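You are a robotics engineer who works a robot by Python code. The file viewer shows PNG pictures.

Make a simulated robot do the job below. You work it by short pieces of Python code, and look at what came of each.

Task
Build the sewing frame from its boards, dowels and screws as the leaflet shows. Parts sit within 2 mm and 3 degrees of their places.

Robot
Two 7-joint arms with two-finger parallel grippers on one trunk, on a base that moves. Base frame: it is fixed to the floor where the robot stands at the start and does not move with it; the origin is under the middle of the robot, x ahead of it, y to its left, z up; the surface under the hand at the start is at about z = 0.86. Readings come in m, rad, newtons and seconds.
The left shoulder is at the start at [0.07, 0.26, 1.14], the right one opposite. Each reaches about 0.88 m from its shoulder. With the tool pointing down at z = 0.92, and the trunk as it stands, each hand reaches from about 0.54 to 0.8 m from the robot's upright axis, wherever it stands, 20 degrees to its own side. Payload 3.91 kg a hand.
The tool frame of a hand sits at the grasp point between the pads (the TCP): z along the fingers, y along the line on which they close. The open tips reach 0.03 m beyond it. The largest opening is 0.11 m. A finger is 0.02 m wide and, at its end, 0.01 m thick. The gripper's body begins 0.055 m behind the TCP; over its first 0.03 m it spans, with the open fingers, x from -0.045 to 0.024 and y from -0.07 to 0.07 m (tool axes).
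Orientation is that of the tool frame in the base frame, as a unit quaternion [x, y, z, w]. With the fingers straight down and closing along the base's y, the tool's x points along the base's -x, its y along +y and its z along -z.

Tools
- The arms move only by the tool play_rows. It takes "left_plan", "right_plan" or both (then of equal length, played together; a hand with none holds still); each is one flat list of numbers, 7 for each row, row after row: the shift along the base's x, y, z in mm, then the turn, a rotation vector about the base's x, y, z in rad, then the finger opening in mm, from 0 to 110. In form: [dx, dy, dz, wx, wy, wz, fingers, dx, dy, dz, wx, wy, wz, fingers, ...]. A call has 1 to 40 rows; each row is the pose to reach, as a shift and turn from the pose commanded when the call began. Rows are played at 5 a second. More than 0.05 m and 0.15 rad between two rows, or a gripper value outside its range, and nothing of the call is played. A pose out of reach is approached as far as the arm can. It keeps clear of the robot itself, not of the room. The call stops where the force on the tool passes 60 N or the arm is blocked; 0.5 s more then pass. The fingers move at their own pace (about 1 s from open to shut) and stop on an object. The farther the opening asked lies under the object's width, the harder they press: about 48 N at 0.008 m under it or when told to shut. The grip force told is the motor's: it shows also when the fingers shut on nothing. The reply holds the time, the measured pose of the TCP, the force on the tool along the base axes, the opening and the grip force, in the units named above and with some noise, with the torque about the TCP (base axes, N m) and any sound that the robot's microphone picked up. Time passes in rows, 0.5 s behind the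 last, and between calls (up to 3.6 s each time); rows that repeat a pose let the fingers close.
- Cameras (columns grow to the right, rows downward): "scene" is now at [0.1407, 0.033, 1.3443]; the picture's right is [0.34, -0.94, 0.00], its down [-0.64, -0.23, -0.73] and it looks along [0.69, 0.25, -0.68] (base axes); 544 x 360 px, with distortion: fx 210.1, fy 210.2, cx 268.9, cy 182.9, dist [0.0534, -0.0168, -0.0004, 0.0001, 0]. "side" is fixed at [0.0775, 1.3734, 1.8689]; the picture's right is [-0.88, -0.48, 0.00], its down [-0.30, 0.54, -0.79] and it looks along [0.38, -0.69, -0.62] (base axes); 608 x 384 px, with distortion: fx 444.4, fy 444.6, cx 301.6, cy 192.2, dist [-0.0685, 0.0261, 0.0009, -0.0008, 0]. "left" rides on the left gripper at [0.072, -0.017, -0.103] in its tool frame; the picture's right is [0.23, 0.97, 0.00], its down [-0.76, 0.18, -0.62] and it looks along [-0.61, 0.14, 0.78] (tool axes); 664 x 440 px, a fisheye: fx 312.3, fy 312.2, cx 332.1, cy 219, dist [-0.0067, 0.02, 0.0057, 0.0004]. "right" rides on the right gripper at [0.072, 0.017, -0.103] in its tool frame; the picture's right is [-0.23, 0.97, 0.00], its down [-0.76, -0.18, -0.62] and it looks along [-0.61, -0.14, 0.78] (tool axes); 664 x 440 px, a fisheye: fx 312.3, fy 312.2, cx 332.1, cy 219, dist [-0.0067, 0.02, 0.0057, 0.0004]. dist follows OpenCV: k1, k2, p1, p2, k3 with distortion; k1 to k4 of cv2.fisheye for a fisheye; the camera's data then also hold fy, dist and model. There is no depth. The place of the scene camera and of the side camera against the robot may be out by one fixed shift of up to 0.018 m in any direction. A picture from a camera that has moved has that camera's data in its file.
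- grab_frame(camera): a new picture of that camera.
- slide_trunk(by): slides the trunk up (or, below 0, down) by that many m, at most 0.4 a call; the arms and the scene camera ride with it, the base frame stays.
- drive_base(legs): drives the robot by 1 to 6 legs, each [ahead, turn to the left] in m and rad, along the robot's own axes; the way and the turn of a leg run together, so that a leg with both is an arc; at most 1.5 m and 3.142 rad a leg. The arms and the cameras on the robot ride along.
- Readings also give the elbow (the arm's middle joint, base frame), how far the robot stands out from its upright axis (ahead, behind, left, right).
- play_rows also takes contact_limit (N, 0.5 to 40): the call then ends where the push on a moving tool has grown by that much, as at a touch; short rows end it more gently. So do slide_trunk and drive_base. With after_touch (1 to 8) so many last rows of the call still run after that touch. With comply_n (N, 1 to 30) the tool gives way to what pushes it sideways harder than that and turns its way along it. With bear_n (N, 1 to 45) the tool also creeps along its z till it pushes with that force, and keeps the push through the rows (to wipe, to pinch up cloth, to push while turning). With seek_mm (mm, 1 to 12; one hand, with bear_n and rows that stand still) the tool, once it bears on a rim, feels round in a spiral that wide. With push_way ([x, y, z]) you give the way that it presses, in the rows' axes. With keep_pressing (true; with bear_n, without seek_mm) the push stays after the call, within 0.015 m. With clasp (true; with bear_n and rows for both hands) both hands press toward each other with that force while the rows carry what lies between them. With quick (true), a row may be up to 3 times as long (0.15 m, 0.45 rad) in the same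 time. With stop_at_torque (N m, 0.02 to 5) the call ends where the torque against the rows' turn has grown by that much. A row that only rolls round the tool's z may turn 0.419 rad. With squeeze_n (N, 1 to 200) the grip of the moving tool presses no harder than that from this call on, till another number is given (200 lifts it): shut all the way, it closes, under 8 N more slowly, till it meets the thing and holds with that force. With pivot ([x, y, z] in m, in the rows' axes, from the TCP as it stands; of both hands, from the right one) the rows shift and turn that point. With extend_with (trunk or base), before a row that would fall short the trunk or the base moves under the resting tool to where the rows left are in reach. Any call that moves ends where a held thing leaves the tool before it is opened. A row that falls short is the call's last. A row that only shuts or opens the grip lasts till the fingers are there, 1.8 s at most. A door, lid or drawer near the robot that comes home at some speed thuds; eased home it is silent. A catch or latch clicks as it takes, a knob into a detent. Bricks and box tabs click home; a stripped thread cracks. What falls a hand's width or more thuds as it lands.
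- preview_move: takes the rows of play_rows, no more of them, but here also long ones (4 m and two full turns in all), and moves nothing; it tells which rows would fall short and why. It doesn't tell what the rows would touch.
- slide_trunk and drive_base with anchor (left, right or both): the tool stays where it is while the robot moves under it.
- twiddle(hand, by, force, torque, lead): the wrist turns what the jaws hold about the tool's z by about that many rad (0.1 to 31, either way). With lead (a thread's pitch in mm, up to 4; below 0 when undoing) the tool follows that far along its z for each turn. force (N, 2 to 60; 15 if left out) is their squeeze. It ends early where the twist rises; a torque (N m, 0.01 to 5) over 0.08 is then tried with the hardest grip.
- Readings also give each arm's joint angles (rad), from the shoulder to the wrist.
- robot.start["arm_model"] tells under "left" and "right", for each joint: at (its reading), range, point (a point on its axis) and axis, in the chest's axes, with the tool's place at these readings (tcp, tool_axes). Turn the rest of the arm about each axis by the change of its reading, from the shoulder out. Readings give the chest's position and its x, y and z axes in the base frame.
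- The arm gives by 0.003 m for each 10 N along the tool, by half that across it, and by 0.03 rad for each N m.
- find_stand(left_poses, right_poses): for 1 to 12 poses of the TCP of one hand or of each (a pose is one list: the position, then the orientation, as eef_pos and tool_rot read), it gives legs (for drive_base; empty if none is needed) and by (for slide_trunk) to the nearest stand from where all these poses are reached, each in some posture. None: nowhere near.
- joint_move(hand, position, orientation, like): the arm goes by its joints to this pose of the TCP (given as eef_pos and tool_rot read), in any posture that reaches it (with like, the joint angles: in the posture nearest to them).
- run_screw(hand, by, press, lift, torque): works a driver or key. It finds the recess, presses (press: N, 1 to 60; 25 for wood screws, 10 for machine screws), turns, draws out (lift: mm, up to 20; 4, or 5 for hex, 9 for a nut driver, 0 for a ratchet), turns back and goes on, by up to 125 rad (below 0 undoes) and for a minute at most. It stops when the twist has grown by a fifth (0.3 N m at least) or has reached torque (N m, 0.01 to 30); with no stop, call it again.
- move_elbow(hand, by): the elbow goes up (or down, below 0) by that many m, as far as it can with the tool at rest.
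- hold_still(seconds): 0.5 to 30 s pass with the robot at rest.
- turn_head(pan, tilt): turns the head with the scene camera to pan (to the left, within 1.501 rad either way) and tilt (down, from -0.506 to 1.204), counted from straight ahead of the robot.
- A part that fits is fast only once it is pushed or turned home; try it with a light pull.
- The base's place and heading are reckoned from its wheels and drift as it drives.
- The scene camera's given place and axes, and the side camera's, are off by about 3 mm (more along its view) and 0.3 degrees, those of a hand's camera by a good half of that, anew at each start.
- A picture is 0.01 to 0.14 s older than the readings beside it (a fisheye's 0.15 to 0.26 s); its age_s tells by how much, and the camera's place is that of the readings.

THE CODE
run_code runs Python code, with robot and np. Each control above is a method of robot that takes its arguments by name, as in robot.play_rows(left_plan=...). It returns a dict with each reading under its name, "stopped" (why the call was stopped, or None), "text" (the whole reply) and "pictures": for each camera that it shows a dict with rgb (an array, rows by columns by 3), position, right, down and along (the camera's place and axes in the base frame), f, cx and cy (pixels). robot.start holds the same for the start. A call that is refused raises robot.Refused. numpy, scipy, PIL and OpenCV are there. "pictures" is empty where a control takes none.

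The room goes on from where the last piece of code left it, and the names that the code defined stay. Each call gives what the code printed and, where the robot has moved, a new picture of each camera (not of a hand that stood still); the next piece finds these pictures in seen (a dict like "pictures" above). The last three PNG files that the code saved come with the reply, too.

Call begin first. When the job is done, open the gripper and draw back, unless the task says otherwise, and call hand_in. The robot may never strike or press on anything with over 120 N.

Request:
begin()

```text
The code runs in /workdir/runs/start0.
t: 0.0
left_eef_pos: [0.4176, 0.4764, 1.1613]
left_tool_rot: [0.0, 1.0, 0.0, -0.001]
left_force: [-0.6, -0.7, -0.7]
left_wrist_torque: [0.05, 0.04, -0.01]
left_finger_gap: 0.11
left_grasp_force: 0.0
left_joint angles: [-0.215, 2.456, 0.295, 1.789, -1.292, 0.822, 2.149]
left_elbow: [0.1644, 0.4926, 1.426]
right_eef_pos: [0.4569, 0.0096, 1.1866]
right_tool_rot: [0.0, 1.0, 0.0, 0.0]
right_force: [0.0, 0.5, 0.2]
right_wrist_torque: [0.0, 0.02, -0.04]
right_finger_gap: 0.11
right_grasp_force: 0.0
right_joint angles: [2.625, -0.101, -2.147, 1.527, -0.878, 1.073, -3.005]
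right_elbow: [0.2702, -0.1946, 1.4584]
trunk travel left (down, up): [-0.65, 0.29]
robot x, y, heading: [-0.0003, 0.0027, 0.005]
stands out: [0.503, 0.284, 0.574, 0.323]
chest position: [-0.0006, 0.0009, 1.1401]
chest axes: [[1.0, 0.0, -0.0001], [0.0, 1.0, -0.0002], [0.0001, 0.0002, 1.0]]
head pan, tilt: [0.346, 0.747]
at 0 s; pictures: scene, right, left, side
```

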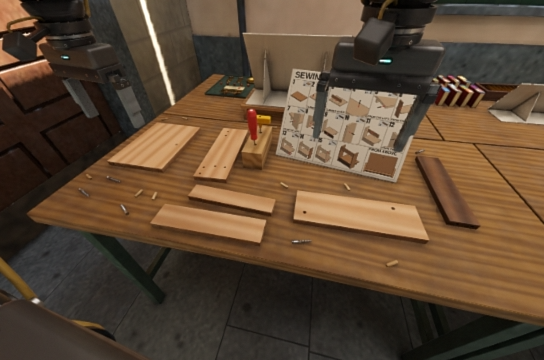

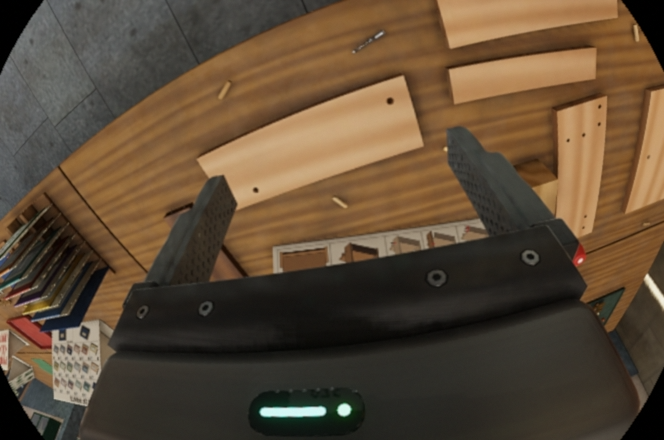

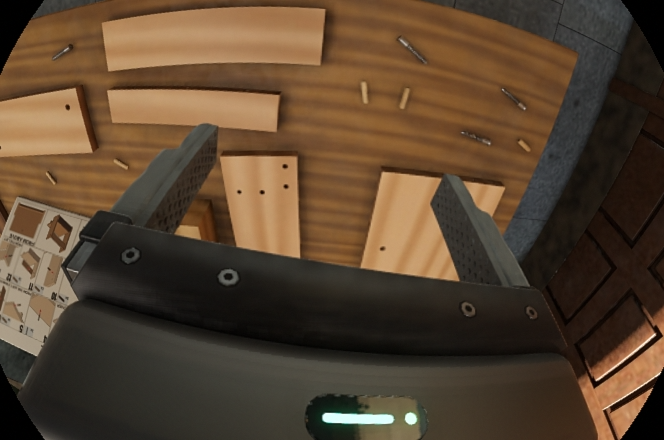

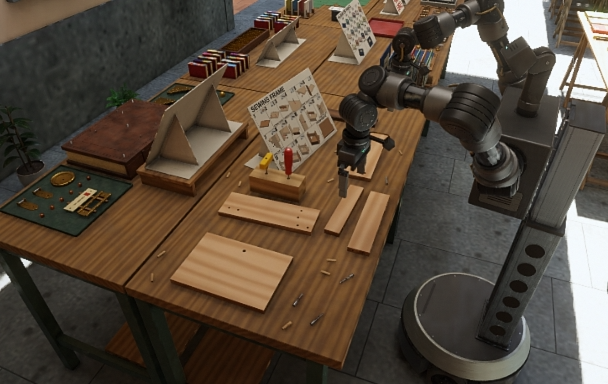

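```python
import numpy as np, cv2, json
from PIL import Image
print(robot.start.keys())
for k,v in robot.start.items():
    if k not in ('pictures','text'): print(k, v)
for c,p in robot.start['pictures'].items():
    print(c, {k:(v if k!='rgb' else v.shape) for k,v in p.items()})
im=robot.start['pictures']['scene']['rgb']
Image.fromarray(im[55:195,260:440]).resize((1260,980),Image.LANCZOS).save('a.png')
import os; print(os.getcwd(), os.listdir('.'))
print([m for m in dir(robot) if not m.startswith('_')])
```

```text
dict_keys(['stopped', 'text', 't', 'left_eef_pos', 'left_tool_rot', 'left_force', 'left_wrist_torque', 'left_finger_gap', 'left_grasp_force', 'left_joint angles', 'left_elbow', 'right_eef_pos', 'right_tool_rot', 'right_force', 'right_wrist_torque', 'right_finger_gap', 'right_grasp_force', 'right_joint angles', 'right_elbow', 'trunk travel left (down, up)', 'robot x, y, heading', 'stands out', 'chest position', 'chest axes', 'head pan, tilt', 'pictures', 'arm_model'])
stopped None
t 0.0
left_eef_pos [0.4176, 0.4764, 1.1613]
left_tool_rot [0.0, 1.0, 0.0, -0.001]
left_force [-0.6, -0.7, -0.7]
left_wrist_torque [0.05, 0.04, -0.01]
left_finger_gap 0.11
left_grasp_force 0.0
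left_joint angles [-0.215, 2.456, 0.295, 1.789, -1.292, 0.822, 2.149]
left_elbow [0.1644, 0.4926, 1.426]
right_eef_pos [0.4569, 0.0096, 1.1866]
right_tool_rot [0.0, 1.0, 0.0, 0.0]
right_force [0.0, 0.5, 0.2]
right_wrist_torque [0.0, 0.02, -0.04]
right_finger_gap 0.11
right_grasp_force 0.0
right_joint angles [2.625, -0.101, -2.147, 1.527, -0.878, 1.073, -3.005]
right_elbow [0.2702, -0.1946, 1.4584]
trunk travel left (down, up) [-0.65, 0.29]
robot x, y, heading [-0.0003, 0.0027, 0.005]
stands out [0.503, 0.284, 0.574, 0.323]
chest position [-0.0006, 0.0009, 1.1401]
chest axes [[1.0, 0.0, -0.0001], [0.0, 1.0, -0.0002], [0.0001, 0.0002, 1.0]]
head pan, tilt [0.346, 0.747]
arm_model {'left': {'at': [-0.2152, 2.45533, 0.29479, 1.78861, -1.29207, 0.82205, 2.14902], 'range': [[-1.15192, 2.96706], [-0.40143, 2.56563], [-2.56563, 2.56563], [0.03491, 2.51327], [-1.46608, 1.46608], [-2.00713, 2.00713], [-3.00197, 3.00197]], 'point': [[0.0698, 0.1875, 0.0001], [0.0698, 0.2599, 0.0001], [0.0886, 0.3318, 0.086], [0.1625, 0.4926, 0.2854], [0.3865, 0.4276, 0.2647], [0.4175, 0.4752, 0.212], [0.4175, 0.4752, 0.157]], 'axis': [[0.0, -1.0, -0.0002], [0.977, 0.0, -0.2134], [-0.1651, -0.6335, -0.756], [0.1544, 0.7404, -0.6542], [-0.3717, -0.5699, -0.7328], [-0.8376, 0.5463, 0.0], [-0.0002, -0.0003, 1.0]], 'slides': [False, False, False, False, False, False, False], 'tcp': [0.4176, 0.4753, 0.022], 'tool_axes': [[-1.0, -0.0003, -0.0002], [-0.0003, 1.0, 0.0003], [0.0002, 0.0003, -1.0]]}, 'right': {'at': [2.62463, -0.10123, -2.14641, 1.52716, -0.87703, 1.07373, -3.00546], 'range': [[-1.15192, 2.96706], [-0.40143, 2.56563], [-2.56563, 2.56563], [0.03491, 2.51327], [-1.46608, 1.46608], [-2.00713, 2.00713], [-3.00197, 3.00197]], 'point': [[0.0698, -0.188, 0.0], [0.0698, -0.2604, 0.0], [0.1256, -0.2489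, 0.0982], [0.2692, -0.1963, 0.3167], [0.3888, 0.0002, 0.2733], [0.4564, 0.0095, 0.2364], [0.4564, 0.0095, 0.1814]], 'axis': [[0.0, -1.0, -0.0002], [0.8694, 0.0001, -0.4941], [0.4916, 0.1009, 0.865], [-0.7565, 0.5414, 0.3668], [0.4723, 0.0645, 0.8791], [-0.1359, 0.9907, 0.0004], [0.0001, 0.0004, -1.0]], 'slides': [False, False, False, False, False, False, False], 'tcp': [0.4564, 0.0096, 0.0464], 'tool_axes': [[-1.0, -0.0002, -0.0001], [-0.0002, 1.0, 0.0004], [0.0001, 0.0004, -1.0]]}}
scene {'position': array([0.1407, 0.033 , 1.3443]), 'right': array([ 3.394e-01, -9.406e-01,  2.000e-04]), 'down': array([-0.6391, -0.2307, -0.7337]), 'along': array([ 0.6902,  0.2489, -0.6795]), 'f': 210.1, 'cx': 268.9, 'cy': 182.9, 'fy': 210.2, 'dist': array([ 0.0534, -0.0168, -0.0004,  0.0001,  0.    ]), 'model': 'radial', 'age_s': 0.056, 'rgb': (360, 544, 3)}
right {'position': array([0.3851, 0.0272, 1.2893]), 'right': array([ 2.267e-01,  9.740e-01, -2.000e-04]), 'down': array([ 0.7614, -0.1771,  0.6236]), 'along': array([ 0.6073, -0.1415, -0.7817]), 'f': 312.3, 'cx': 332.1, 'cy': 219.0, 'fy': 312.2, 'dist': array([-0.0067,  0.02  ,  0.0057,  0.0004]), 'model': 'fisheye', 'age_s': 0.188, 'rgb': (440, 664, 3)}
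left {'position': array([0.3443, 0.4597, 1.2647]), 'right': array([-2.279e-01,  9.737e-01,  3.000e-04]), 'down': array([0.7615, 0.1781, 0.6232]), 'along': array([ 0.6067,  0.1423, -0.782 ]), 'f': 312.3, 'cx': 332.1, 'cy': 219.0, 'fy': 312.2, 'dist': array([-0.0067,  0.02  ,  0.0057,  0.0004]), 'model': 'fisheye', 'age_s': 0.209, 'rgb': (440, 664, 3)}
side {'position': array([0.0775, 1.3734, 1.8689]), 'right': array([-0.8765, -0.4814,  0.    ]), 'down': array([-0.2978,  0.5422, -0.7857]), 'along': array([ 0.3782, -0.6887, -0.6186]), 'f': 444.4, 'cx': 301.6, 'cy': 192.2, 'fy': 444.6, 'dist': array([-0.0685,  0.0261,  0.0009, -0.0008,  0.    ]), 'model': 'radial', 'age_s': 0.065, 'rgb': (384, 608, 3)}
/workdir/runs/start0 ['now.json', '.link', '.new', 'a.png', '.mark', '.shown', 'printed.txt', 'pics']
['Refused', 'start']
at 0 s; pictures: a.png
```

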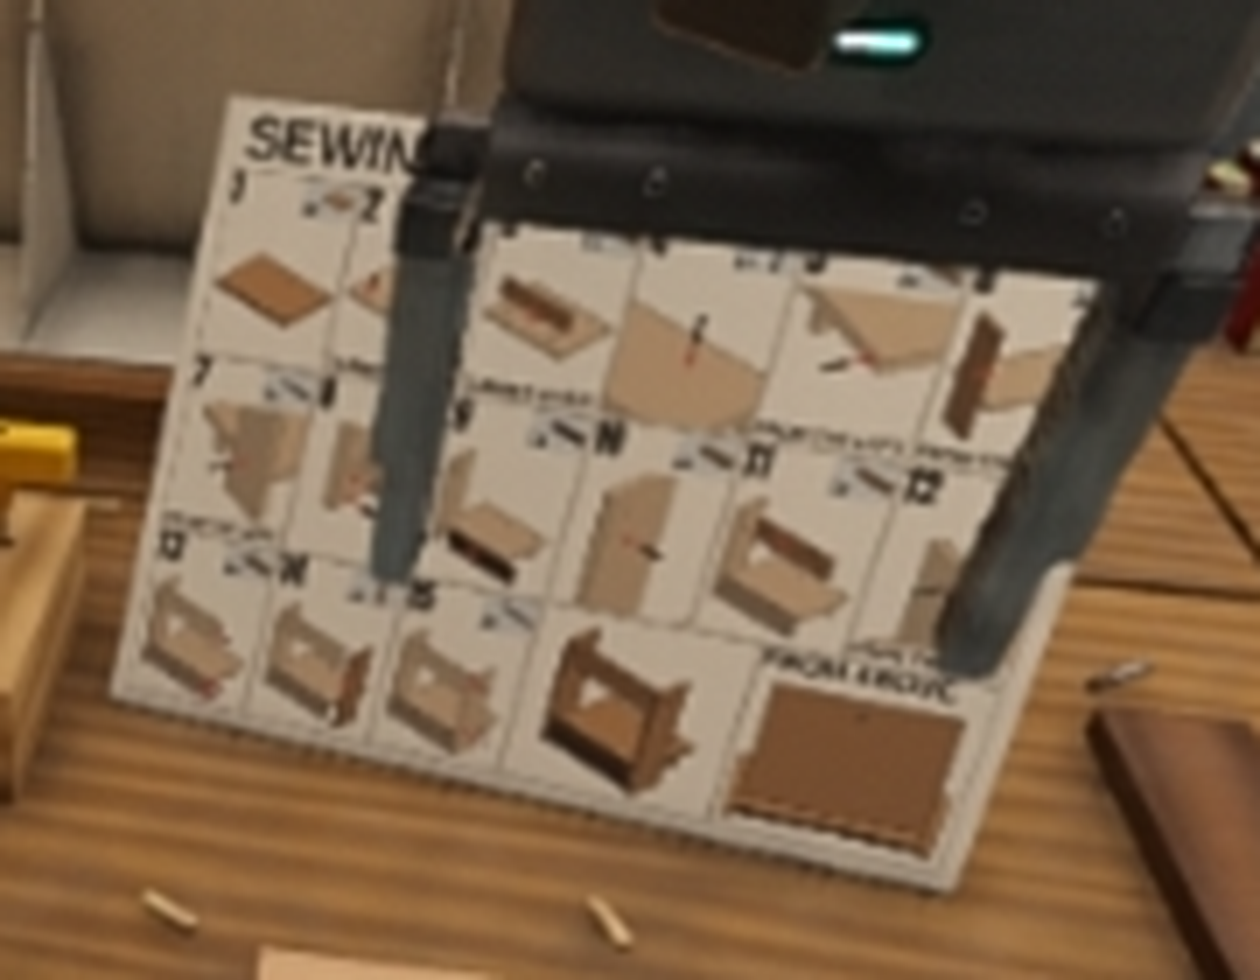

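```python
lib = r'''
import numpy as np, cv2, json, time
from PIL import Image, ImageDraw
from scipy.spatial.transform import Rotation as Rot, Slerp
from scipy.optimize import least_squares
np.set_printoptions(precision=4, suppress=True, linewidth=160)
A=np.array
def unit(v):
    v=np.asarray(v,float); return v/np.linalg.norm(v)
def camR(p):
    M=np.stack([p['right'],p['down'],p['along']],1).astype(float)
    u,s,vt=np.linalg.svd(M); return u@vt
def Kof(p): return A([[p['f'],0,p['cx']],[0,p.get('fy',p['f']),p['cy']],[0,0,1.]])
def proj(p,P):
    P=np.asarray(P,float); sh=P.shape; P=P.reshape(-1,3)
    Q=(P-p['position'])@camR(p)
    d=p['dist']
    if p['model']=='fisheye':
        r=np.hypot(Q[:,0],Q[:,1]); th=np.arctan2(r,Q[:,2]); t2=th*th
        td=th*(1+d[0]*t2+d[1]*t2**2+d[2]*t2**3+d[3]*t2**4)
        s=td/np.maximum(r,1e-12); x=Q[:,0]*s; y=Q[:,1]*s
    else:
        z=np.maximum(Q[:,2],1e-6)
        x0=Q[:,0]/z; y0=Q[:,1]/z; r2=np.minimum(x0*x0+y0*y0,4)
        k=1+d[0]*r2+d[1]*r2**2+d[4]*r2**3
        x=x0*k+2*d[2]*x0*y0+d[3]*(r2+2*x0*x0); y=y0*k+d[2]*(r2+2*y0*y0)+2*d[3]*x0*y0
    return np.stack([p['f']*x+p['cx'],p['fy']*y+p['cy']],-1).reshape(sh[:-1]+(2,))
def ray(p,uv):
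    uv=np.asarray(uv,float); sh=uv.shape; uv=uv.reshape(-1,2); d=p['dist']
    if p['model']=='fisheye':
        x=(uv[:,0]-p['cx'])/p['f']; y=(uv[:,1]-p['cy'])/p['fy']; td=np.hypot(x,y); th=td.copy()
        for i in range(20):
            t2=th*th
            th=th-(th*(1+d[0]*t2+d[1]*t2**2+d[2]*t2**3+d[3]*t2**4)-td)/(1+3*d[0]*t2+5*d[1]*t2**2+7*d[2]*t2**3+9*d[3]*t2**4)
        s=np.sin(th)/np.maximum(td,1e-12); Q=np.stack([x*s,y*s,np.cos(th)],1)
    else:
        q=cv2.undistortPointsIter(uv.reshape(-1,1,2),Kof(p),np.asarray(d,float),None,None,(cv2.TERM_CRITERIA_COUNT,30,0)).reshape(-1,2)
        Q=np.c_[q,np.ones(len(q))]; Q/=np.linalg.norm(Q,axis=1)[:,None]
    return (Q@camR(p).T).reshape(sh[:-1]+(3,))
def onplane(p,uv,p0,n):
    r=ray(p,uv); n=np.asarray(n,float)
    t=((np.asarray(p0)-p['position'])@n)/(r@n)
    return p['position']+r*np.asarray(t)[...,None]
def onz(p,uv,z): return onplane(p,uv,[0,0,z],[0,0,1])
def tri(obs):
    M=np.zeros((3,3)); b=np.zeros(3)
    for p,uv in obs:
        r=ray(p,uv); N=np.eye(3)-np.outer(r,r); M+=N; b+=N@p['position']
    X=np.linalg.solve(M,b)
    return X,[np.round(proj(p,X)-A(uv),1).tolist() for p,uv in obs]
def rect(p,o,ex,ey,w,h,res,interp=cv2.INTER_CUBIC):
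    """picture of plane: o top-left corner, ex right, ey down, w,h in m, res m/px"""
    W=int(round(w/res));H=int(round(h/res))
    u,v=np.meshgrid(np.arange(W)*res,np.arange(H)*res)
    P=A(o)+u[...,None]*A(ex)+v[...,None]*A(ey)
    uv=proj(p,P).astype(np.float32)
    return cv2.remap(p['rgb'],uv[...,0],uv[...,1],interp)
def top(p,x0,x1,y0,y1,z,res=0.0005,grid=0.05):
    """top view: up=+x, left=+y"""
    im=np.ascontiguousarray(rect(p,[x1,y1,z],[0,-1,0],[-1,0,0],y1-y0,x1-x0,res))
    if grid:
        ov=im.copy()
        for x in np.arange(np.ceil(x0/grid)*grid,x1,grid):
            r=int(round((x1-x)/res)); cv2.line(ov,(0,r),(im.shape[1],r),(0,255,255),1); cv2.putText(im,'%.3f'%x,(2,r-2),0,0.4,(255,255,255),1); cv2.putText(ov,'%.3f'%x,(2,r-2),0,0.4,(255,255,255),1)
        for y in np.arange(np.ceil(y0/grid)*grid,y1,grid):
            c=int(round((y1-y)/res)); cv2.line(ov,(c,0),(c,im.shape[0]),(0,255,255),1); cv2.putText(im,'%.3f'%y,(c+2,12),0,0.4,(255,255,255),1); cv2.putText(ov,'%.3f'%y,(c+2,12),0,0.4,(255,255,255),1)
        im=cv2.addWeighted(im,0.75,ov,0.25,0)
    return im
def save(im,n='a.png'): Image.fromarray(np.ascontiguousarray(im)).save(n)
def crop(p,u0,v0,u1,v1,s=4,n=None,tick=20,gain=1.0,pts=None,segs=None):
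    im=p['rgb'] if isinstance(p,dict) else p
    u0=max(int(u0),0);v0=max(int(v0),0);u1=min(int(u1),im.shape[1]);v1=min(int(v1),im.shape[0])
    c=cv2.resize(im[v0:v1,u0:u1],None,fx=s,fy=s,interpolation=cv2.INTER_CUBIC)
    if gain!=1: c=(255*(c/255.)**(1/gain)).astype(np.uint8)
    f=lambda q:(int(round((q[0]-u0+.5)*s-.5)),int(round((q[1]-v0+.5)*s-.5)))
    if tick:
        for u in range((u0//tick+1)*tick,u1,tick):
            x=f((u,0))[0]; cv2.line(c,(x,0),(x,8),(0,255,255),1); cv2.putText(c,str(u),(x-12,20),0,0.4,(0,255,255),1)
        for v in range((v0//tick+1)*tick,v1,tick):
            y=f((0,v))[1]; cv2.line(c,(0,y),(8,y),(0,255,255),1); cv2.putText(c,str(v),(10,y+4),0,0.4,(0,255,255),1)
    if pts is not None:
        for q in np.asarray(pts).reshape(-1,2): cv2.drawMarker(c,f(q),(0,255,0),cv2.MARKER_CROSS,9,1)
    if segs is not None:
        for sg in segs:
            cv2.polylines(c,[A([f(q) for q in sg],np.int32)],False,(0,255,0),1,cv2.LINE_AA)
    if n: save(c,n)
    return c
def Rz(a): return Rot.from_rotvec([0,0,a]).as_matrix()
def Ry(a): return Rot.from_rotvec([0,a,0]).as_matrix()
def Rx(a): return Rot.from_rotvec([a,0,0]).as_matrix()
def RV(v): return Rot.from_rotvec(v).as_matrix()
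def rv(M): return Rot.from_matrix(M).as_rotvec()
def quat(M): return Rot.from_matrix(M).as_quat().tolist()
def frame(z,x=None,y=None):
    z=unit(z)
    if x is not None:
        x=unit(A(x,float)-z*(A(x,float)@z)); y=np.cross(z,x)
    else:
        y=unit(A(y,float)-z*(A(y,float)@z)); x=np.cross(y,z)
    return np.stack([x,y,z],1)
DOWN=frame([0,0,-1],x=[-1,0,0])
D=np.deg2rad
'''
open('lib.py','w').write(lib); exec(lib)
S=robot.start['pictures']
t=top(S['scene'],0.25,0.95,-0.35,0.85,0.86,0.001)
save(t,'a.png')
t=top(S['side'],0.25,0.95,-0.35,0.85,0.86,0.001)
save(t,'b.png')
crop(S['side'],140,50,420,350,4,'c.png')
```

```text
at 0 s; pictures: a.png, b.png, c.png
```

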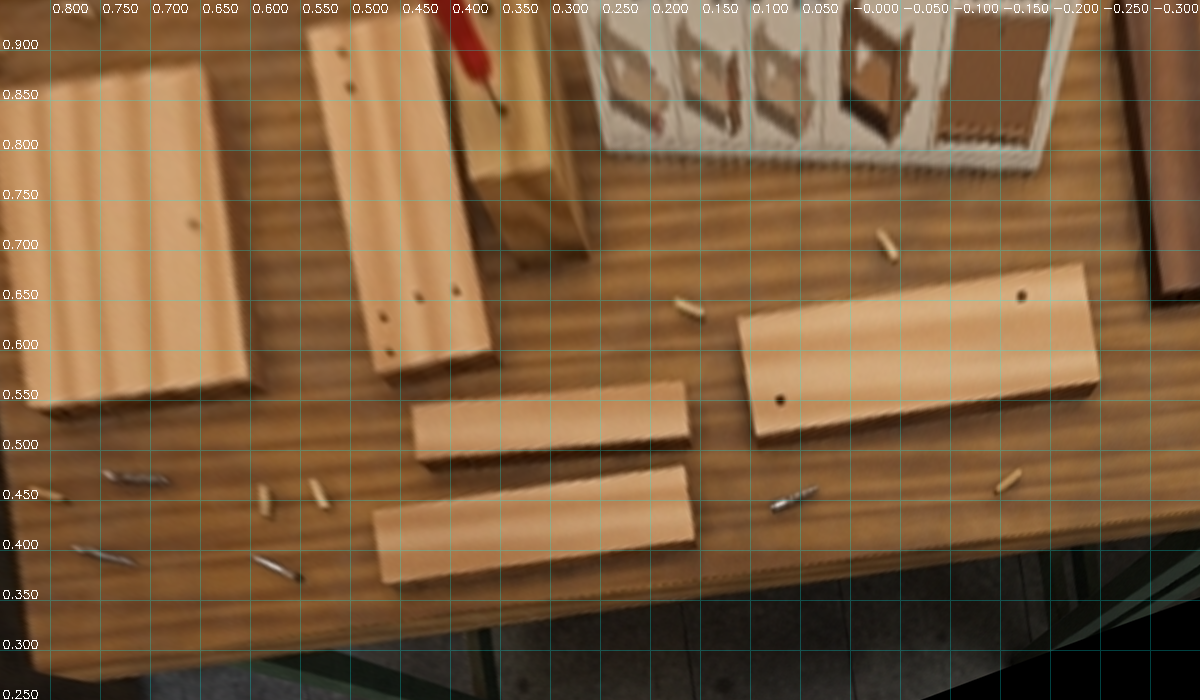

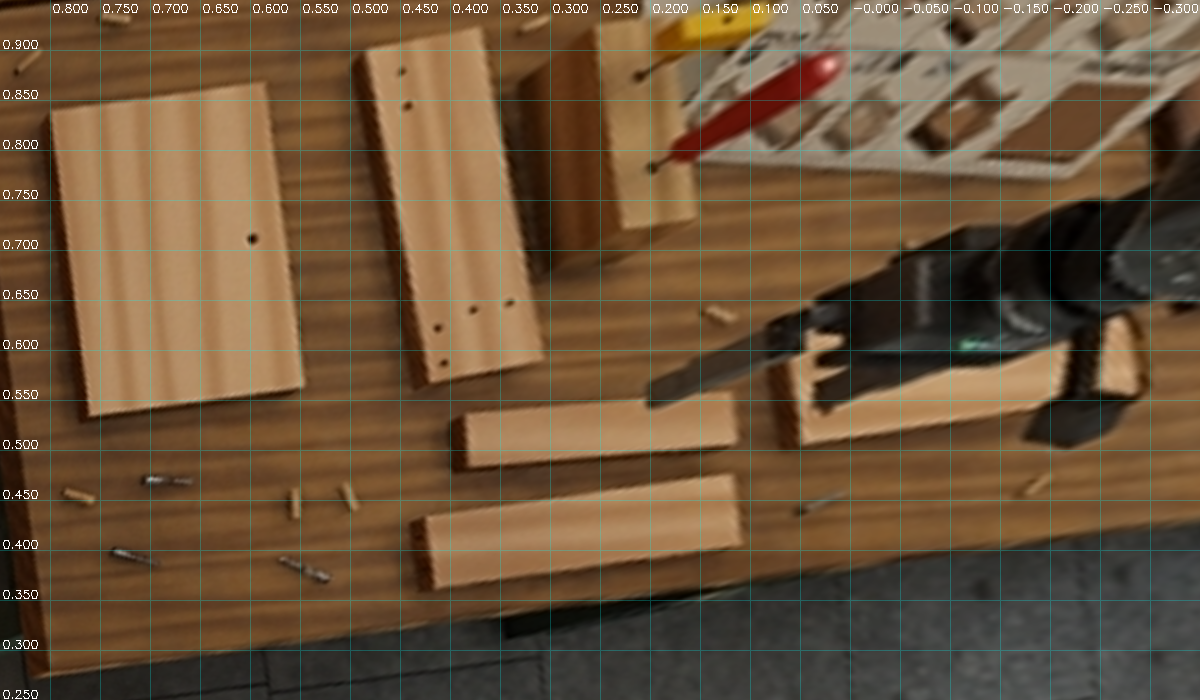

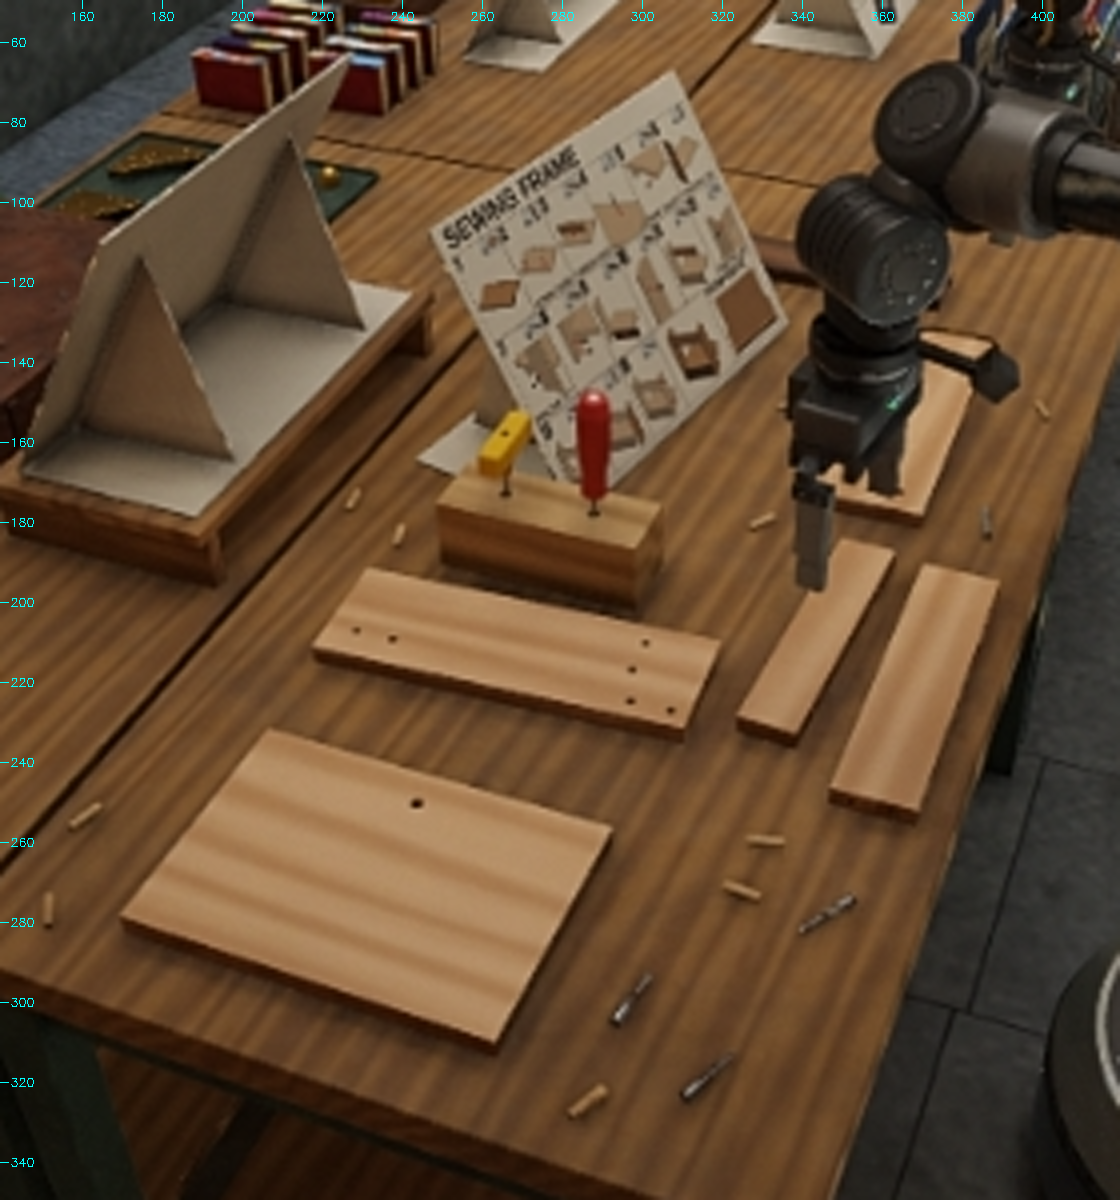

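```python
sc,sd=S['scene'],S['side']
TL=tri([(sc,(292.6,68.7)),(sd,(246.5,107))]); BR=tri([(sc,(395.7,182)),(sd,(336.5,130))])
print(TL,BR, onz(sc,(276,154),0.862))
lib2=r'''
ST={'r':robot.start}
CMD={}
LOG=[]
def upd(r):
    ST['r']=r; LOG.append(r['text']); return r
def pos(h): return A(ST['r'][h+'_eef_pos'],float)
def rot(h): return Rot.from_quat(ST['r'][h+'_tool_rot']).as_matrix()
def gap(h): return ST['r'][h+'_finger_gap']
def jnt(h): return A(ST['r'][h+'_joint angles'])
def force(h): return A(ST['r'][h+'_force'])
def torq(h): return A(ST['r'][h+'_wrist_torque'])
GR={'left':110,'right':110}
def brief(h=None):
    r=ST['r']
    for k in ([h] if h else ['left','right']):
        print(k,'t',r['t'],'p',pos(k),'z',np.round(rot(k)[:,2],3),'x',np.round(rot(k)[:,0],3),'gap',gap(k),r[k+'_grasp_force'],'F',force(k),'T',torq(k),'j',np.round(jnt(k),2))
    if r['stopped']: print('STOPPED:',r['stopped'])
def extra(r=None):
    r=r or ST['r']
    keys=tuple(k+':' for k in robot.start.keys())
    ls=[l for l in r['text'].split('\n') if l.strip() and not l.startswith(keys)]
    if ls: print('  >>',' | '.join(ls))
'''
open('lib2.py','w').write(lib2); exec(lib2)
print(robot.start['text'])
r=robot.preview_move(right_plan=[0,0,50,0,0,0,110]); print(r)
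```

```text
(array([0.9275, 0.2288, 1.1361]), [[0.4, -0.8], [0.1, 0.8]]) (array([ 0.7554, -0.1793,  0.8826]), [[0.5, -0.7], [0.2, 0.6]]) [0.7986 0.2404 0.862 ]
t: 0.0
left_eef_pos: [0.4176, 0.4764, 1.1613]
left_tool_rot: [0.0, 1.0, 0.0, -0.001]
left_force: [-0.6, -0.7, -0.7]
left_wrist_torque: [0.05, 0.04, -0.01]
left_finger_gap: 0.11
left_grasp_force: 0.0
left_joint angles: [-0.215, 2.456, 0.295, 1.789, -1.292, 0.822, 2.149]
left_elbow: [0.1644, 0.4926, 1.426]
right_eef_pos: [0.4569, 0.0096, 1.1866]
right_tool_rot: [0.0, 1.0, 0.0, 0.0]
right_force: [0.0, 0.5, 0.2]
right_wrist_torque: [0.0, 0.02, -0.04]
right_finger_gap: 0.11
right_grasp_force: 0.0
right_joint angles: [2.625, -0.101, -2.147, 1.527, -0.878, 1.073, -3.005]
right_elbow: [0.2702, -0.1946, 1.4584]
trunk travel left (down, up): [-0.65, 0.29]
robot x, y, heading: [-0.0003, 0.0027, 0.005]
stands out: [0.503, 0.284, 0.574, 0.323]
chest position: [-0.0006, 0.0009, 1.1401]
chest axes: [[1.0, 0.0, -0.0001], [0.0, 1.0, -0.0002], [0.0001, 0.0002, 1.0]]
head pan, tilt: [0.346, 0.747]
{'stopped': None, 'text': 'every row is in reach', 'every row is in reach': '', 'pictures': {}}
at 0 s; pictures: scene, side
```

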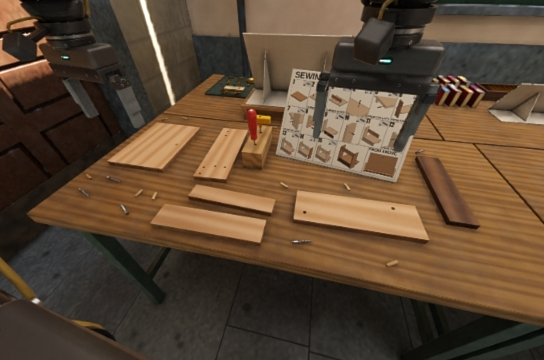

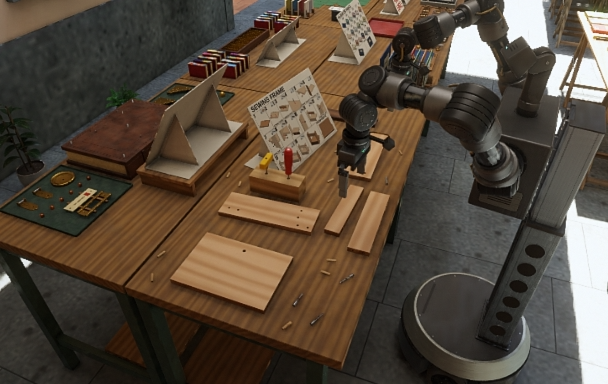

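```python
lib3=r'''
def rows_to(p0,R0,wps,g,step=0.03,rstep=0.12,ease=True):
    """wps: list of (p,R); rows relative to p0,R0"""
    rows=[]; pa,Ra=p0,R0
    for (pb,Rb) in wps:
        pb=A(pb,float); w=rv(Rb@Ra.T)
        n=max(1,int(np.ceil(max(np.linalg.norm(pb-pa)/step,np.linalg.norm(w)/rstep)-1e-9)))
        for i in range(1,n+1):
            s=i/n; p=pa+(pb-pa)*s; R=RV(w*s)@Ra
            rows.append((p,R))
        pa,Ra=pb,Rb
    return rows
def flat(p0,R0,rows,g):
    out=[]
    for p,R in rows: out+= list((p-p0)*1000)+list(rv(R@R0.T))+[g]
    return [float(x) for x in out]
def path(h,wps,g=None,step=0.03,rstep=0.12,hold=0,quiet=False,**kw):
    if g is not None: GR[h]=g
    p0,R0=pos(h),rot(h)
    w2=[];Rl=R0
    for p,R in wps:
        Rl=Rl if R is None else R; w2.append((p,Rl))
    rows=rows_to(p0,R0,w2,GR[h],step,rstep); rows+=[rows[-1]]*hold
    while rows:
        ch,rows=rows[:40],rows[40:]
        r=upd(getattr(robot,'play_rows')(**{h+'_plan':flat(p0,R0,ch,GR[h])},**kw))
        if r['stopped']: break
        p0,R0=ch[-1]
        if rows and np.linalg.norm(pos(h)-p0)>0.01: print('fell short'); break
    if not quiet: brief(h); extra()
    return r
def go(h,p=None,R=None,g=None,**kw):
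    return path(h,[(pos(h) if p is None else p,R)],g,**kw)
def rel(h,d,g=None,w=None,**kw):
    p0,R0=pos(h),rot(h)
    return path(h,[(p0+A(d,float),R0 if w is None else RV(w)@R0)],g,**kw)
def grip(h,g,n=1,quiet=False,**kw):
    GR[h]=g
    r=upd(robot.play_rows(**{h+'_plan':[0,0,0,0,0,0,g]*n},**kw))
    if not quiet: brief(h); extra()
    return r
def prev(h,wps):
    p0,R0=pos(h),rot(h)
    rows=[];Rl=R0
    for p,R in wps:
        Rl=Rl if R is None else R; rows.append((A(p,float),Rl))
    r=robot.preview_move(**{h+'_plan':flat(p0,R0,rows,GR[h])}); return r['text']
PICS=[]
def grab(c):
    r=robot.grab_frame(camera=c)
    p=r['pictures'][c]; p['name']=c; p['id']=len(PICS)
    if 'left_eef_pos' in r: upd(r)
    if c in('left','right'): p['tp']=pos(c); p['tR']=rot(c)
    PICS.append(p); return p
def jmove(h,p,R,like=None,quiet=False):
    kw={} if like is None else {'like':[float(x) for x in like]}
    r=upd(robot.joint_move(hand=h,position=[float(x) for x in p],orientation=quat(R),**kw))
    if not quiet: brief(h); extra()
    return r
def still(s=0.5,quiet=True):
    r=upd(robot.hold_still(seconds=s))
    if not quiet: brief()
    return r
'''
open('lib3.py','w').write(lib3); exec(lib3)
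Rl=frame([0.68,0,-0.73],x=[-1,0,0])
print(prev('right',[([0.62,0.02,1.13],Rl),([0.80,0.13,1.12],Rl),([0.72,0.13,0.99],Rl),([0.72,-0.13,0.99],Rl)]))
go('right',[0.68,0.02,1.09],Rl)
r=robot.grab_frame(camera='right'); print(r.keys(), r['text'])
```

```text
right hand would fall short: row 2, 3, 4 (row 2: the arm would meet the robot's body; short by 0.178 m and 0.0 rad; another posture of the arm reaches the last pose; with extend_with the robot looks for a place from which the rows are in reach)
right t 2.4 p [0.6797 0.0204 1.0893] z [ 0.681 -0.001 -0.732] x [-0.732  0.002 -0.681] gap 0.11 0.1 F [-0.4  0.2  0.2] T [-0.05  0.02 -0.01] j [ 2.33 -0.26 -2.43  1.36 -0.73  0.17 -3.01]
  >> right joints allow a turn about the tool's z of: [6.283, 0.0]
dict_keys(['stopped', 'text', 'taken', 'pictures']) taken
at 2 s; pictures: scene, right, side
```

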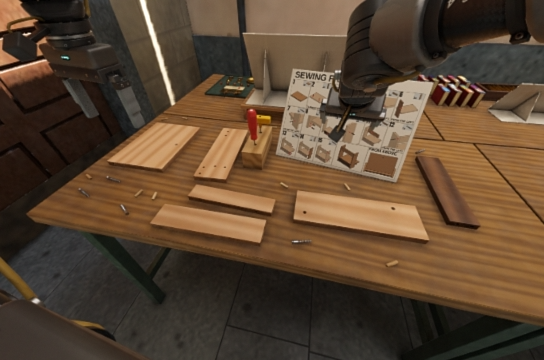

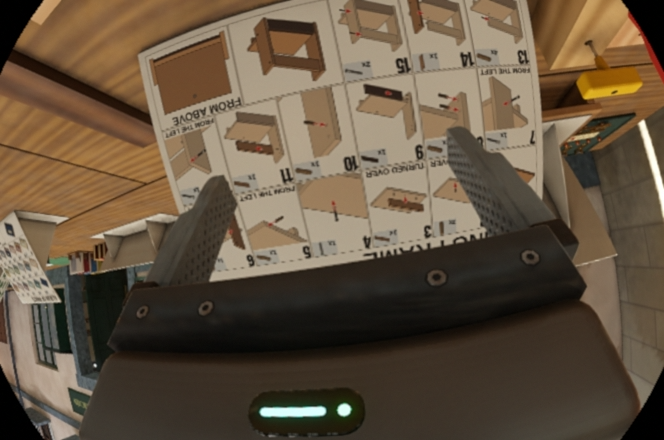

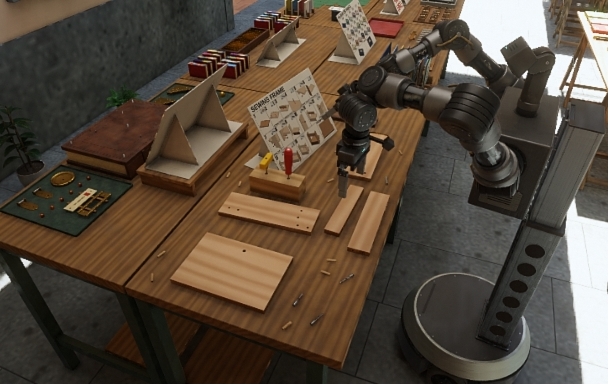

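```python
p1=grab('right')
BR2=tri([(sc,(395.7,182)),(p1,(138,54))]); print(BR2)
kin=r'''
AM=robot.start['arm_model']
def chest():
    r=ST['r']; return A(r['chest position'],float), A(r['chest axes'],float).T
def fk_local(h,q,pts=False):
    m=AM[h]; R=np.eye(3); t=np.zeros(3); P=[];Ax=[]
    for i in range(7):
        a=unit(m['axis'][i]); p=A(m['point'][i])
        P.append(R@p+t); Ax.append(R@a)
        Ri=RV(a*(q[i]-m['at'][i])); t=t+R@(p-Ri@p); R=R@Ri
    tp=R@A(m['tcp'])+t; tR=R@A(m['tool_axes']).T
    return (tp,tR,A(P),A(Ax)) if pts else (tp,tR)
def fk(h,q,ch=None):
    c,C=ch or chest(); tp,tR,P,Ax=fk_local(h,q,True)
    return C@tp+c, C@tR, P@C.T+c, Ax@C.T
def ik(h,p,R,q0,ch=None,it=100,margin=0.02):
    c,C=ch or chest(); pl=C.T@(A(p)-c); Rl=C.T@R
    rg=A(AM[h]['range']); lo=rg[:,0]+margin; hi=rg[:,1]-margin; q=np.clip(A(q0,float),lo,hi)
    for k in range(it):
        tp,tR,P,Ax=fk_local(h,q,True)
        e=np.r_[pl-tp,0.3*rv(Rl@tR.T)]
        if np.linalg.norm(e)<2e-4: return q,0.
        J=np.r_[np.cross(Ax,tp-P).T,0.3*Ax.T]
        free=np.ones(7,bool)
        for _ in range(3):
            Jf=J*free; dq=Jf.T@np.linalg.solve(Jf@Jf.T+4e-4*np.eye(6),e)
            bad=((q<=lo+1e-9)&(dq<0))|((q>=hi-1e-9)&(dq>0))
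            if not bad.any(): break
            free&=~bad
        n=np.abs(dq).max()
        if n>0.4: dq*=0.4/n
        q=np.clip(q+dq,lo,hi)
    return q,np.linalg.norm(e)
def marg(h,q):
    rg=A(AM[h]['range']); return np.minimum(q-rg[:,0],rg[:,1]-q)
def iks(h,p,R,ch=None,n=30,seed=0,show=6):
    rs=np.random.RandomState(seed); rg=A(AM[h]['range']); out=[]
    for i in range(n):
        q0=rg[:,0]+(rg[:,1]-rg[:,0])*(0.15+0.7*rs.rand(7))
        q,e=ik(h,p,R,q0,ch,60)
        if e==0: out.append(q)
    out.sort(key=lambda q:-marg(h,q).min())
    for q in out[:show]: print(np.round(q,2),'m %.2f'%marg(h,q).min(),'elbow',np.round(fk(h,q,ch)[2][3],2))
    return out
'''
open('kin.py','w').write(kin); exec(kin)
print(fk('right',jnt('right'))[:2],pos('right'))
o=iks('right',[0.80,0.13,1.12],Rl)
print()
o=iks('left',[0.80,0.13,1.12],Rl)
print()
o=iks('right',[0.6,-0.2,0.95],DOWN)
print()
o=iks('left',[0.6,0.2,0.95],DOWN)
```

```text
(array([ 0.7572, -0.1769,  0.8708]), [[-1.8, 1.4], [-1.5, 6.0]])
(array([0.6793, 0.0209, 1.0907]), array([[-0.7307,  0.0028,  0.6827],
       [ 0.0029,  1.    , -0.001 ],
       [-0.6827,  0.0012, -0.7307]])) [0.6797 0.0204 1.0893]

[ 2.04  0.04 -2.12  0.85 -0.96  0.13  2.51] m 0.44 elbow [0.41 0.25 1.3 ]
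[ 1.98  0.06 -1.89  0.78 -1.09 -0.01  2.35] m 0.38 elbow [0.42 0.25 1.28]
[ 1.48 -0.03 -0.25  0.78 -1.09 -1.41  1.29] m 0.37 elbow [0.45 0.24 1.13]
[ 1.46 -0.03 -0.22  0.8  -1.06 -1.43  1.25] m 0.37 elbow [0.45 0.24 1.13]
[ 1.49 -0.02 -0.28  0.76 -1.12 -1.38  1.33] m 0.35 elbow [0.45 0.25 1.14]
[ 1.42 -0.06 -0.16  0.86 -0.94 -1.5   1.1 ] m 0.34 elbow [0.45 0.23 1.11]

[ 1.91  0.33 -1.97  1.39 -1.35  0.36  2.6 ] m 0.12 elbow [ 0.42 -0.36  1.25]
[ 1.88  0.34 -1.91  1.37 -1.4   0.33  2.58] m 0.07 elbow [ 0.42 -0.36  1.24]
[ 1.85  0.35 -1.85  1.36 -1.45  0.29  2.56] m 0.02 elbow [ 0.42 -0.36  1.23]

[ 1.9   0.33 -1.97  1.39 -1.35  0.36  2.6 ] m 0.12 elbow [0.42 0.36 1.25]
[ 1.88  0.34 -1.91  1.37 -1.4   0.33  2.59] m 0.07 elbow [0.42 0.36 1.24]
[ 1.85  0.34 -1.85  1.36 -1.45  0.3   2.57] m 0.02 elbow [0.42 0.36 1.23]
at 2 s; pictures: none, as the robot has not moved
```

```python
print(prev('right',[([0.70,-0.12,1.06],Rl),([0.72,-0.12,1.14],Rl)]))
go('right',[0.70,-0.12,1.07],Rl)
p2=grab('right')
crop(p1,100,0,580,290,2.5,'a.png'); crop(p2,180,0,660,290,2.5,'b.png')
```

```text
right hand would fall short: row 1, 2 (row 1: joint 3, 7 at its end (1 is at the shoulder); short by 0.069 m and 0.0 rad; another posture of the arm reaches the last pose; with extend_with the robot looks for a place from which the rows are in reach)
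right t 3.3 p [ 0.69   -0.0548  1.0791] z [ 0.681  0.004 -0.732] x [-0.732  0.001 -0.681] gap 0.11 0.1 F [ 0.1 -0.4  0.5] T [-0.02 -0.02  0.  ] j [ 2.36 -0.14 -2.55  1.52 -0.59  0.08 -3.02]
  >> right hand out of reach, approached as far as the arm can: row 3 (row 3: joint 3, 7 at its end (1 is at the shoulder); short by 0.011 m and 0.0 rad) | right joints allow a turn about the tool's z of: [6.283, 0.0]
at 3 s; pictures: scene, right, side, a.png, b.png
```

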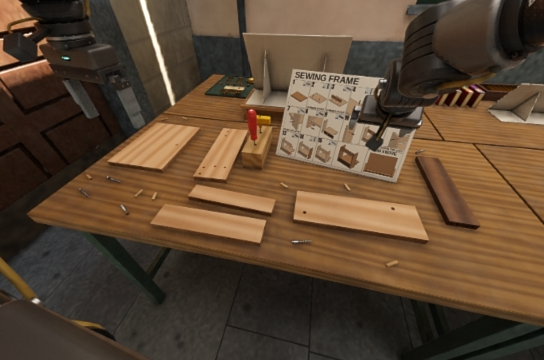

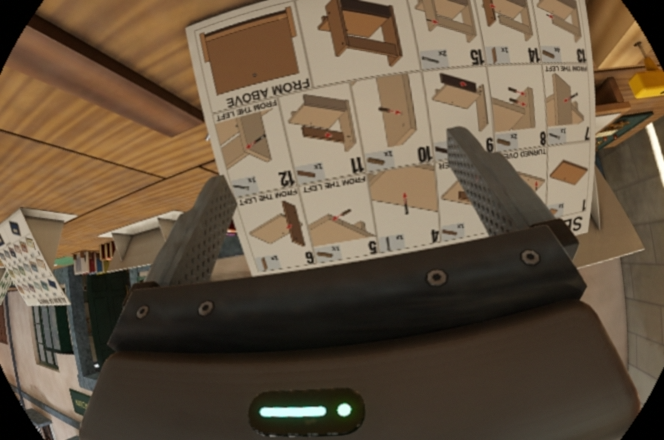

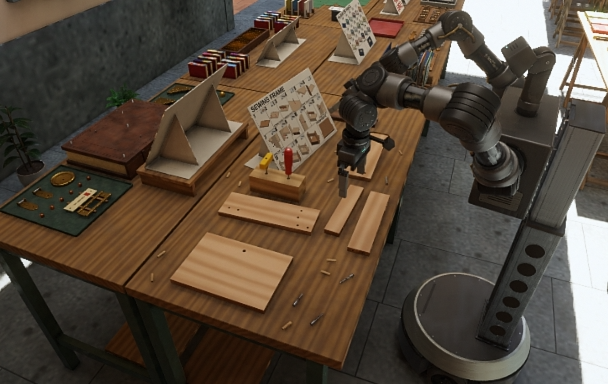

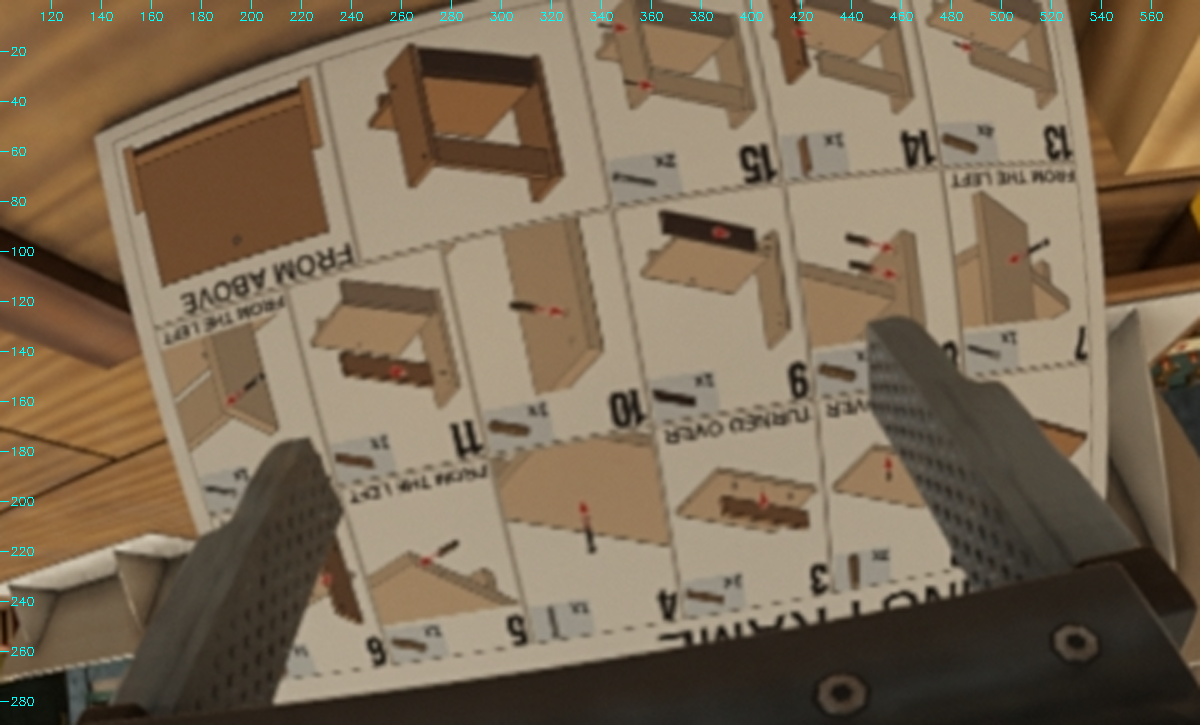

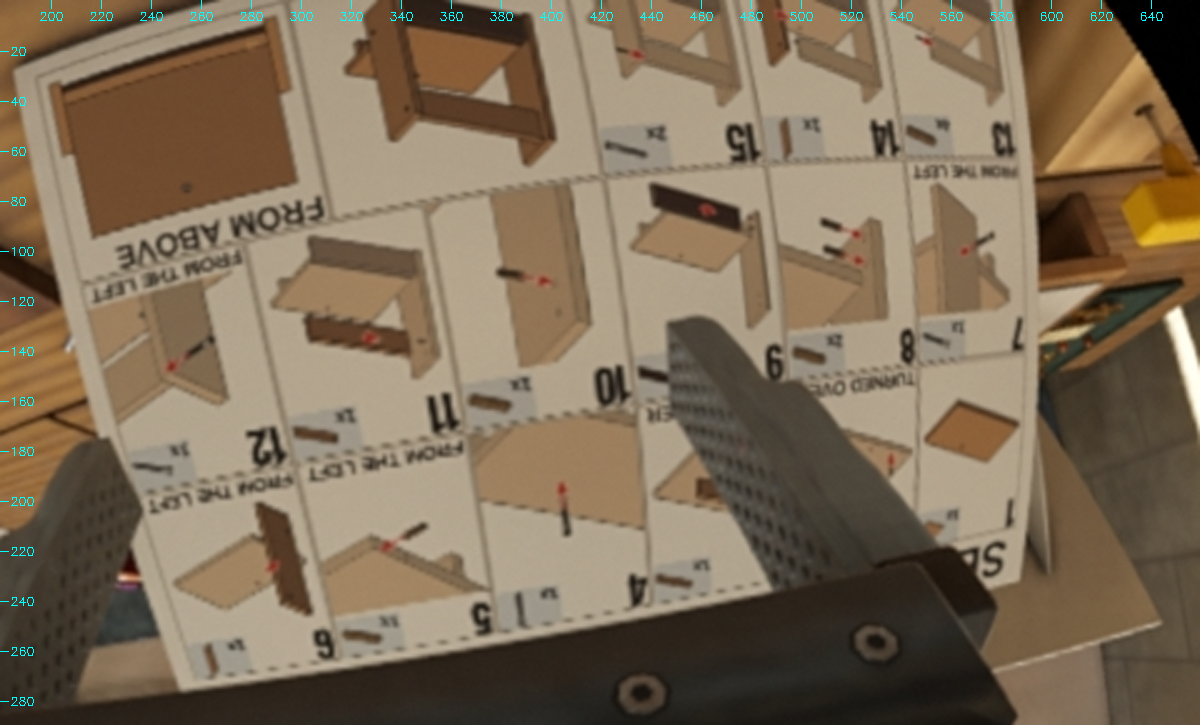

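```python
prs=[((137,54),(186,28)),((194,95.5),(254,74.5)),((332.8,200),(404,192)),((505,103),(565,100)),((387,92),(463,83.5)),((269,224),(334,218))]
PP=[]
for a,b in prs:
    X,e=tri([(p1,a),(p2,b)]); PP.append(X); print(X,e)
PP=A(PP); c=PP.mean(0); n=np.linalg.svd(PP-c)[2][2]; n*=-np.sign(n[0]); print(c,n,(PP-c)@n)
LF_c,LF_n=c,n
for tgt in ([0.6,-0.2,1.2],[0.78,-0.12,1.12],[0.72,-0.12,0.98],[0.8,0.0,1.12]):
    print(tgt); o=iks('right',tgt,Rl,show=3)
```

```text
[ 0.7553 -0.1761  0.8633] [[-0.1, -0.2], [0.1, 0.2]]
[ 0.7962 -0.1215  0.9199] [[-0.3, -0.9], [0.3, 1.0]]
[ 0.8764 -0.0052  1.0424] [[-0.2, -1.3], [0.2, 1.3]]
[0.8513 0.2013 0.9759] [[-0.1, -1.0], [0.1, 1.0]]
[0.8264 0.0714 0.9574] [[-0.1, -0.8], [0.1, 0.8]]
[ 0.8786 -0.0802  1.0549] [[-0.1, -1.0], [0.1, 1.1]]
[ 0.8307 -0.0184  0.969 ] [-0.8528  0.0565  0.5192] [ 0.0006 -0.0019 -0.0001 -0.0015  0.0027  0.0003]
[0.6, -0.2, 1.2]
[ 2.31  0.5  -1.74  1.82 -1.41 -0.05  2.88] m 0.06 elbow [ 0.33 -0.42  1.37]
[ 2.28  0.51 -1.69  1.81 -1.44 -0.07  2.88] m 0.02 elbow [ 0.34 -0.42  1.36]
[ 2.58  0.4  -2.21  1.87 -0.99  0.08  2.98] m 0.02 elbow [ 0.28 -0.38  1.43]
[0.78, -0.12, 1.12]
[ 2.07  0.08 -2.07  0.99 -1.    0.06  2.57] m 0.43 elbow [ 0.41 -0.26  1.31]
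[ 1.4  -0.09 -0.08  0.93 -1.14 -1.6   1.26] m 0.31 elbow [ 0.45 -0.22  1.1 ]
[ 1.37 -0.11 -0.06  0.98 -1.04 -1.63  1.15] m 0.29 elbow [ 0.44 -0.22  1.09]
[0.72, -0.12, 0.98]
[ 1.78  0.27 -1.77  1.42 -1.13 -0.46  2.67] m 0.33 elbow [ 0.44 -0.33  1.21]
[ 0.88 -0.04 -0.37  1.54  0.04 -1.68  0.34] m 0.33 elbow [ 0.38 -0.23  0.92]
[ 0.88 -0.05 -0.36  1.54  0.01 -1.68  0.36] m 0.33 elbow [ 0.38 -0.23  0.92]
[0.8, 0.0, 1.12]
[ 1.63 -0.24 -0.51  0.44 -0.8  -1.22  1.27] m 0.16 elbow [ 0.43 -0.16  1.19]
[ 1.65 -0.24 -0.53  0.42 -0.82 -1.2   1.3 ] m 0.16 elbow [ 0.43 -0.16  1.19]
[ 1.58 -0.24 -0.44  0.53 -0.7  -1.31  1.16] m 0.16 elbow [ 0.43 -0.16  1.17]
at 3 s; pictures: none, as the robot has not moved
```

```python
go('right',[0.64,-0.06,1.16],Rl)
jmove('right',[0.66,-0.12,1.2],Rl,like=[2.2,0.25,-1.95,1.4,-1.15,0.1,2.7])
ex=unit(np.cross([0,0,1],LF_n))  # leaflet right
ex=ex if ex[1]<0 else -ex
eu=np.cross(LF_n,ex); eu=eu if eu[2]>0 else -eu
LBR=onplane(p1,(137,54),LF_c,LF_n); print(ex,eu,LBR)
LO=LBR-0.43*ex+0.32*eu
def leaf(p,u0=0,v0=0,w=0.44,h=0.33,res=0.0003): return rect(p,LO+u0*ex-v0*eu,ex,-eu,w,h,res)
save(leaf(p1),'a.png'); save(leaf(p2),'b.png')
```

```text
right t 4.6 p [ 0.6395 -0.0592  1.1603] z [ 0.681  0.004 -0.732] x [-0.732  0.001 -0.681] gap 0.11 0.0 F [-0.1  0.5  0. ] T [ 0.   -0.01  0.01] j [ 2.57 -0.09 -2.47  1.65 -0.64  0.19 -3.  ]
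  >> right joints allow a turn about the tool's z of: [6.283, 0.0]
right t 11.2 p [ 0.6596 -0.1197  1.1995] z [ 0.683 -0.    -0.731] x [-0.731 -0.004 -0.683] gap 0.11 0.0 F [ 0.2 -0.4  0.4] T [-0.03 -0.02  0.01] j [ 2.33  0.23 -1.94  1.5  -1.21  0.03  2.85]
[-0.0662 -0.9978  0.    ] [ 0.518  -0.0343  0.8547] [ 0.7558 -0.1764  0.8631]
at 11 s; pictures: scene, right, side, a.png, b.png
```

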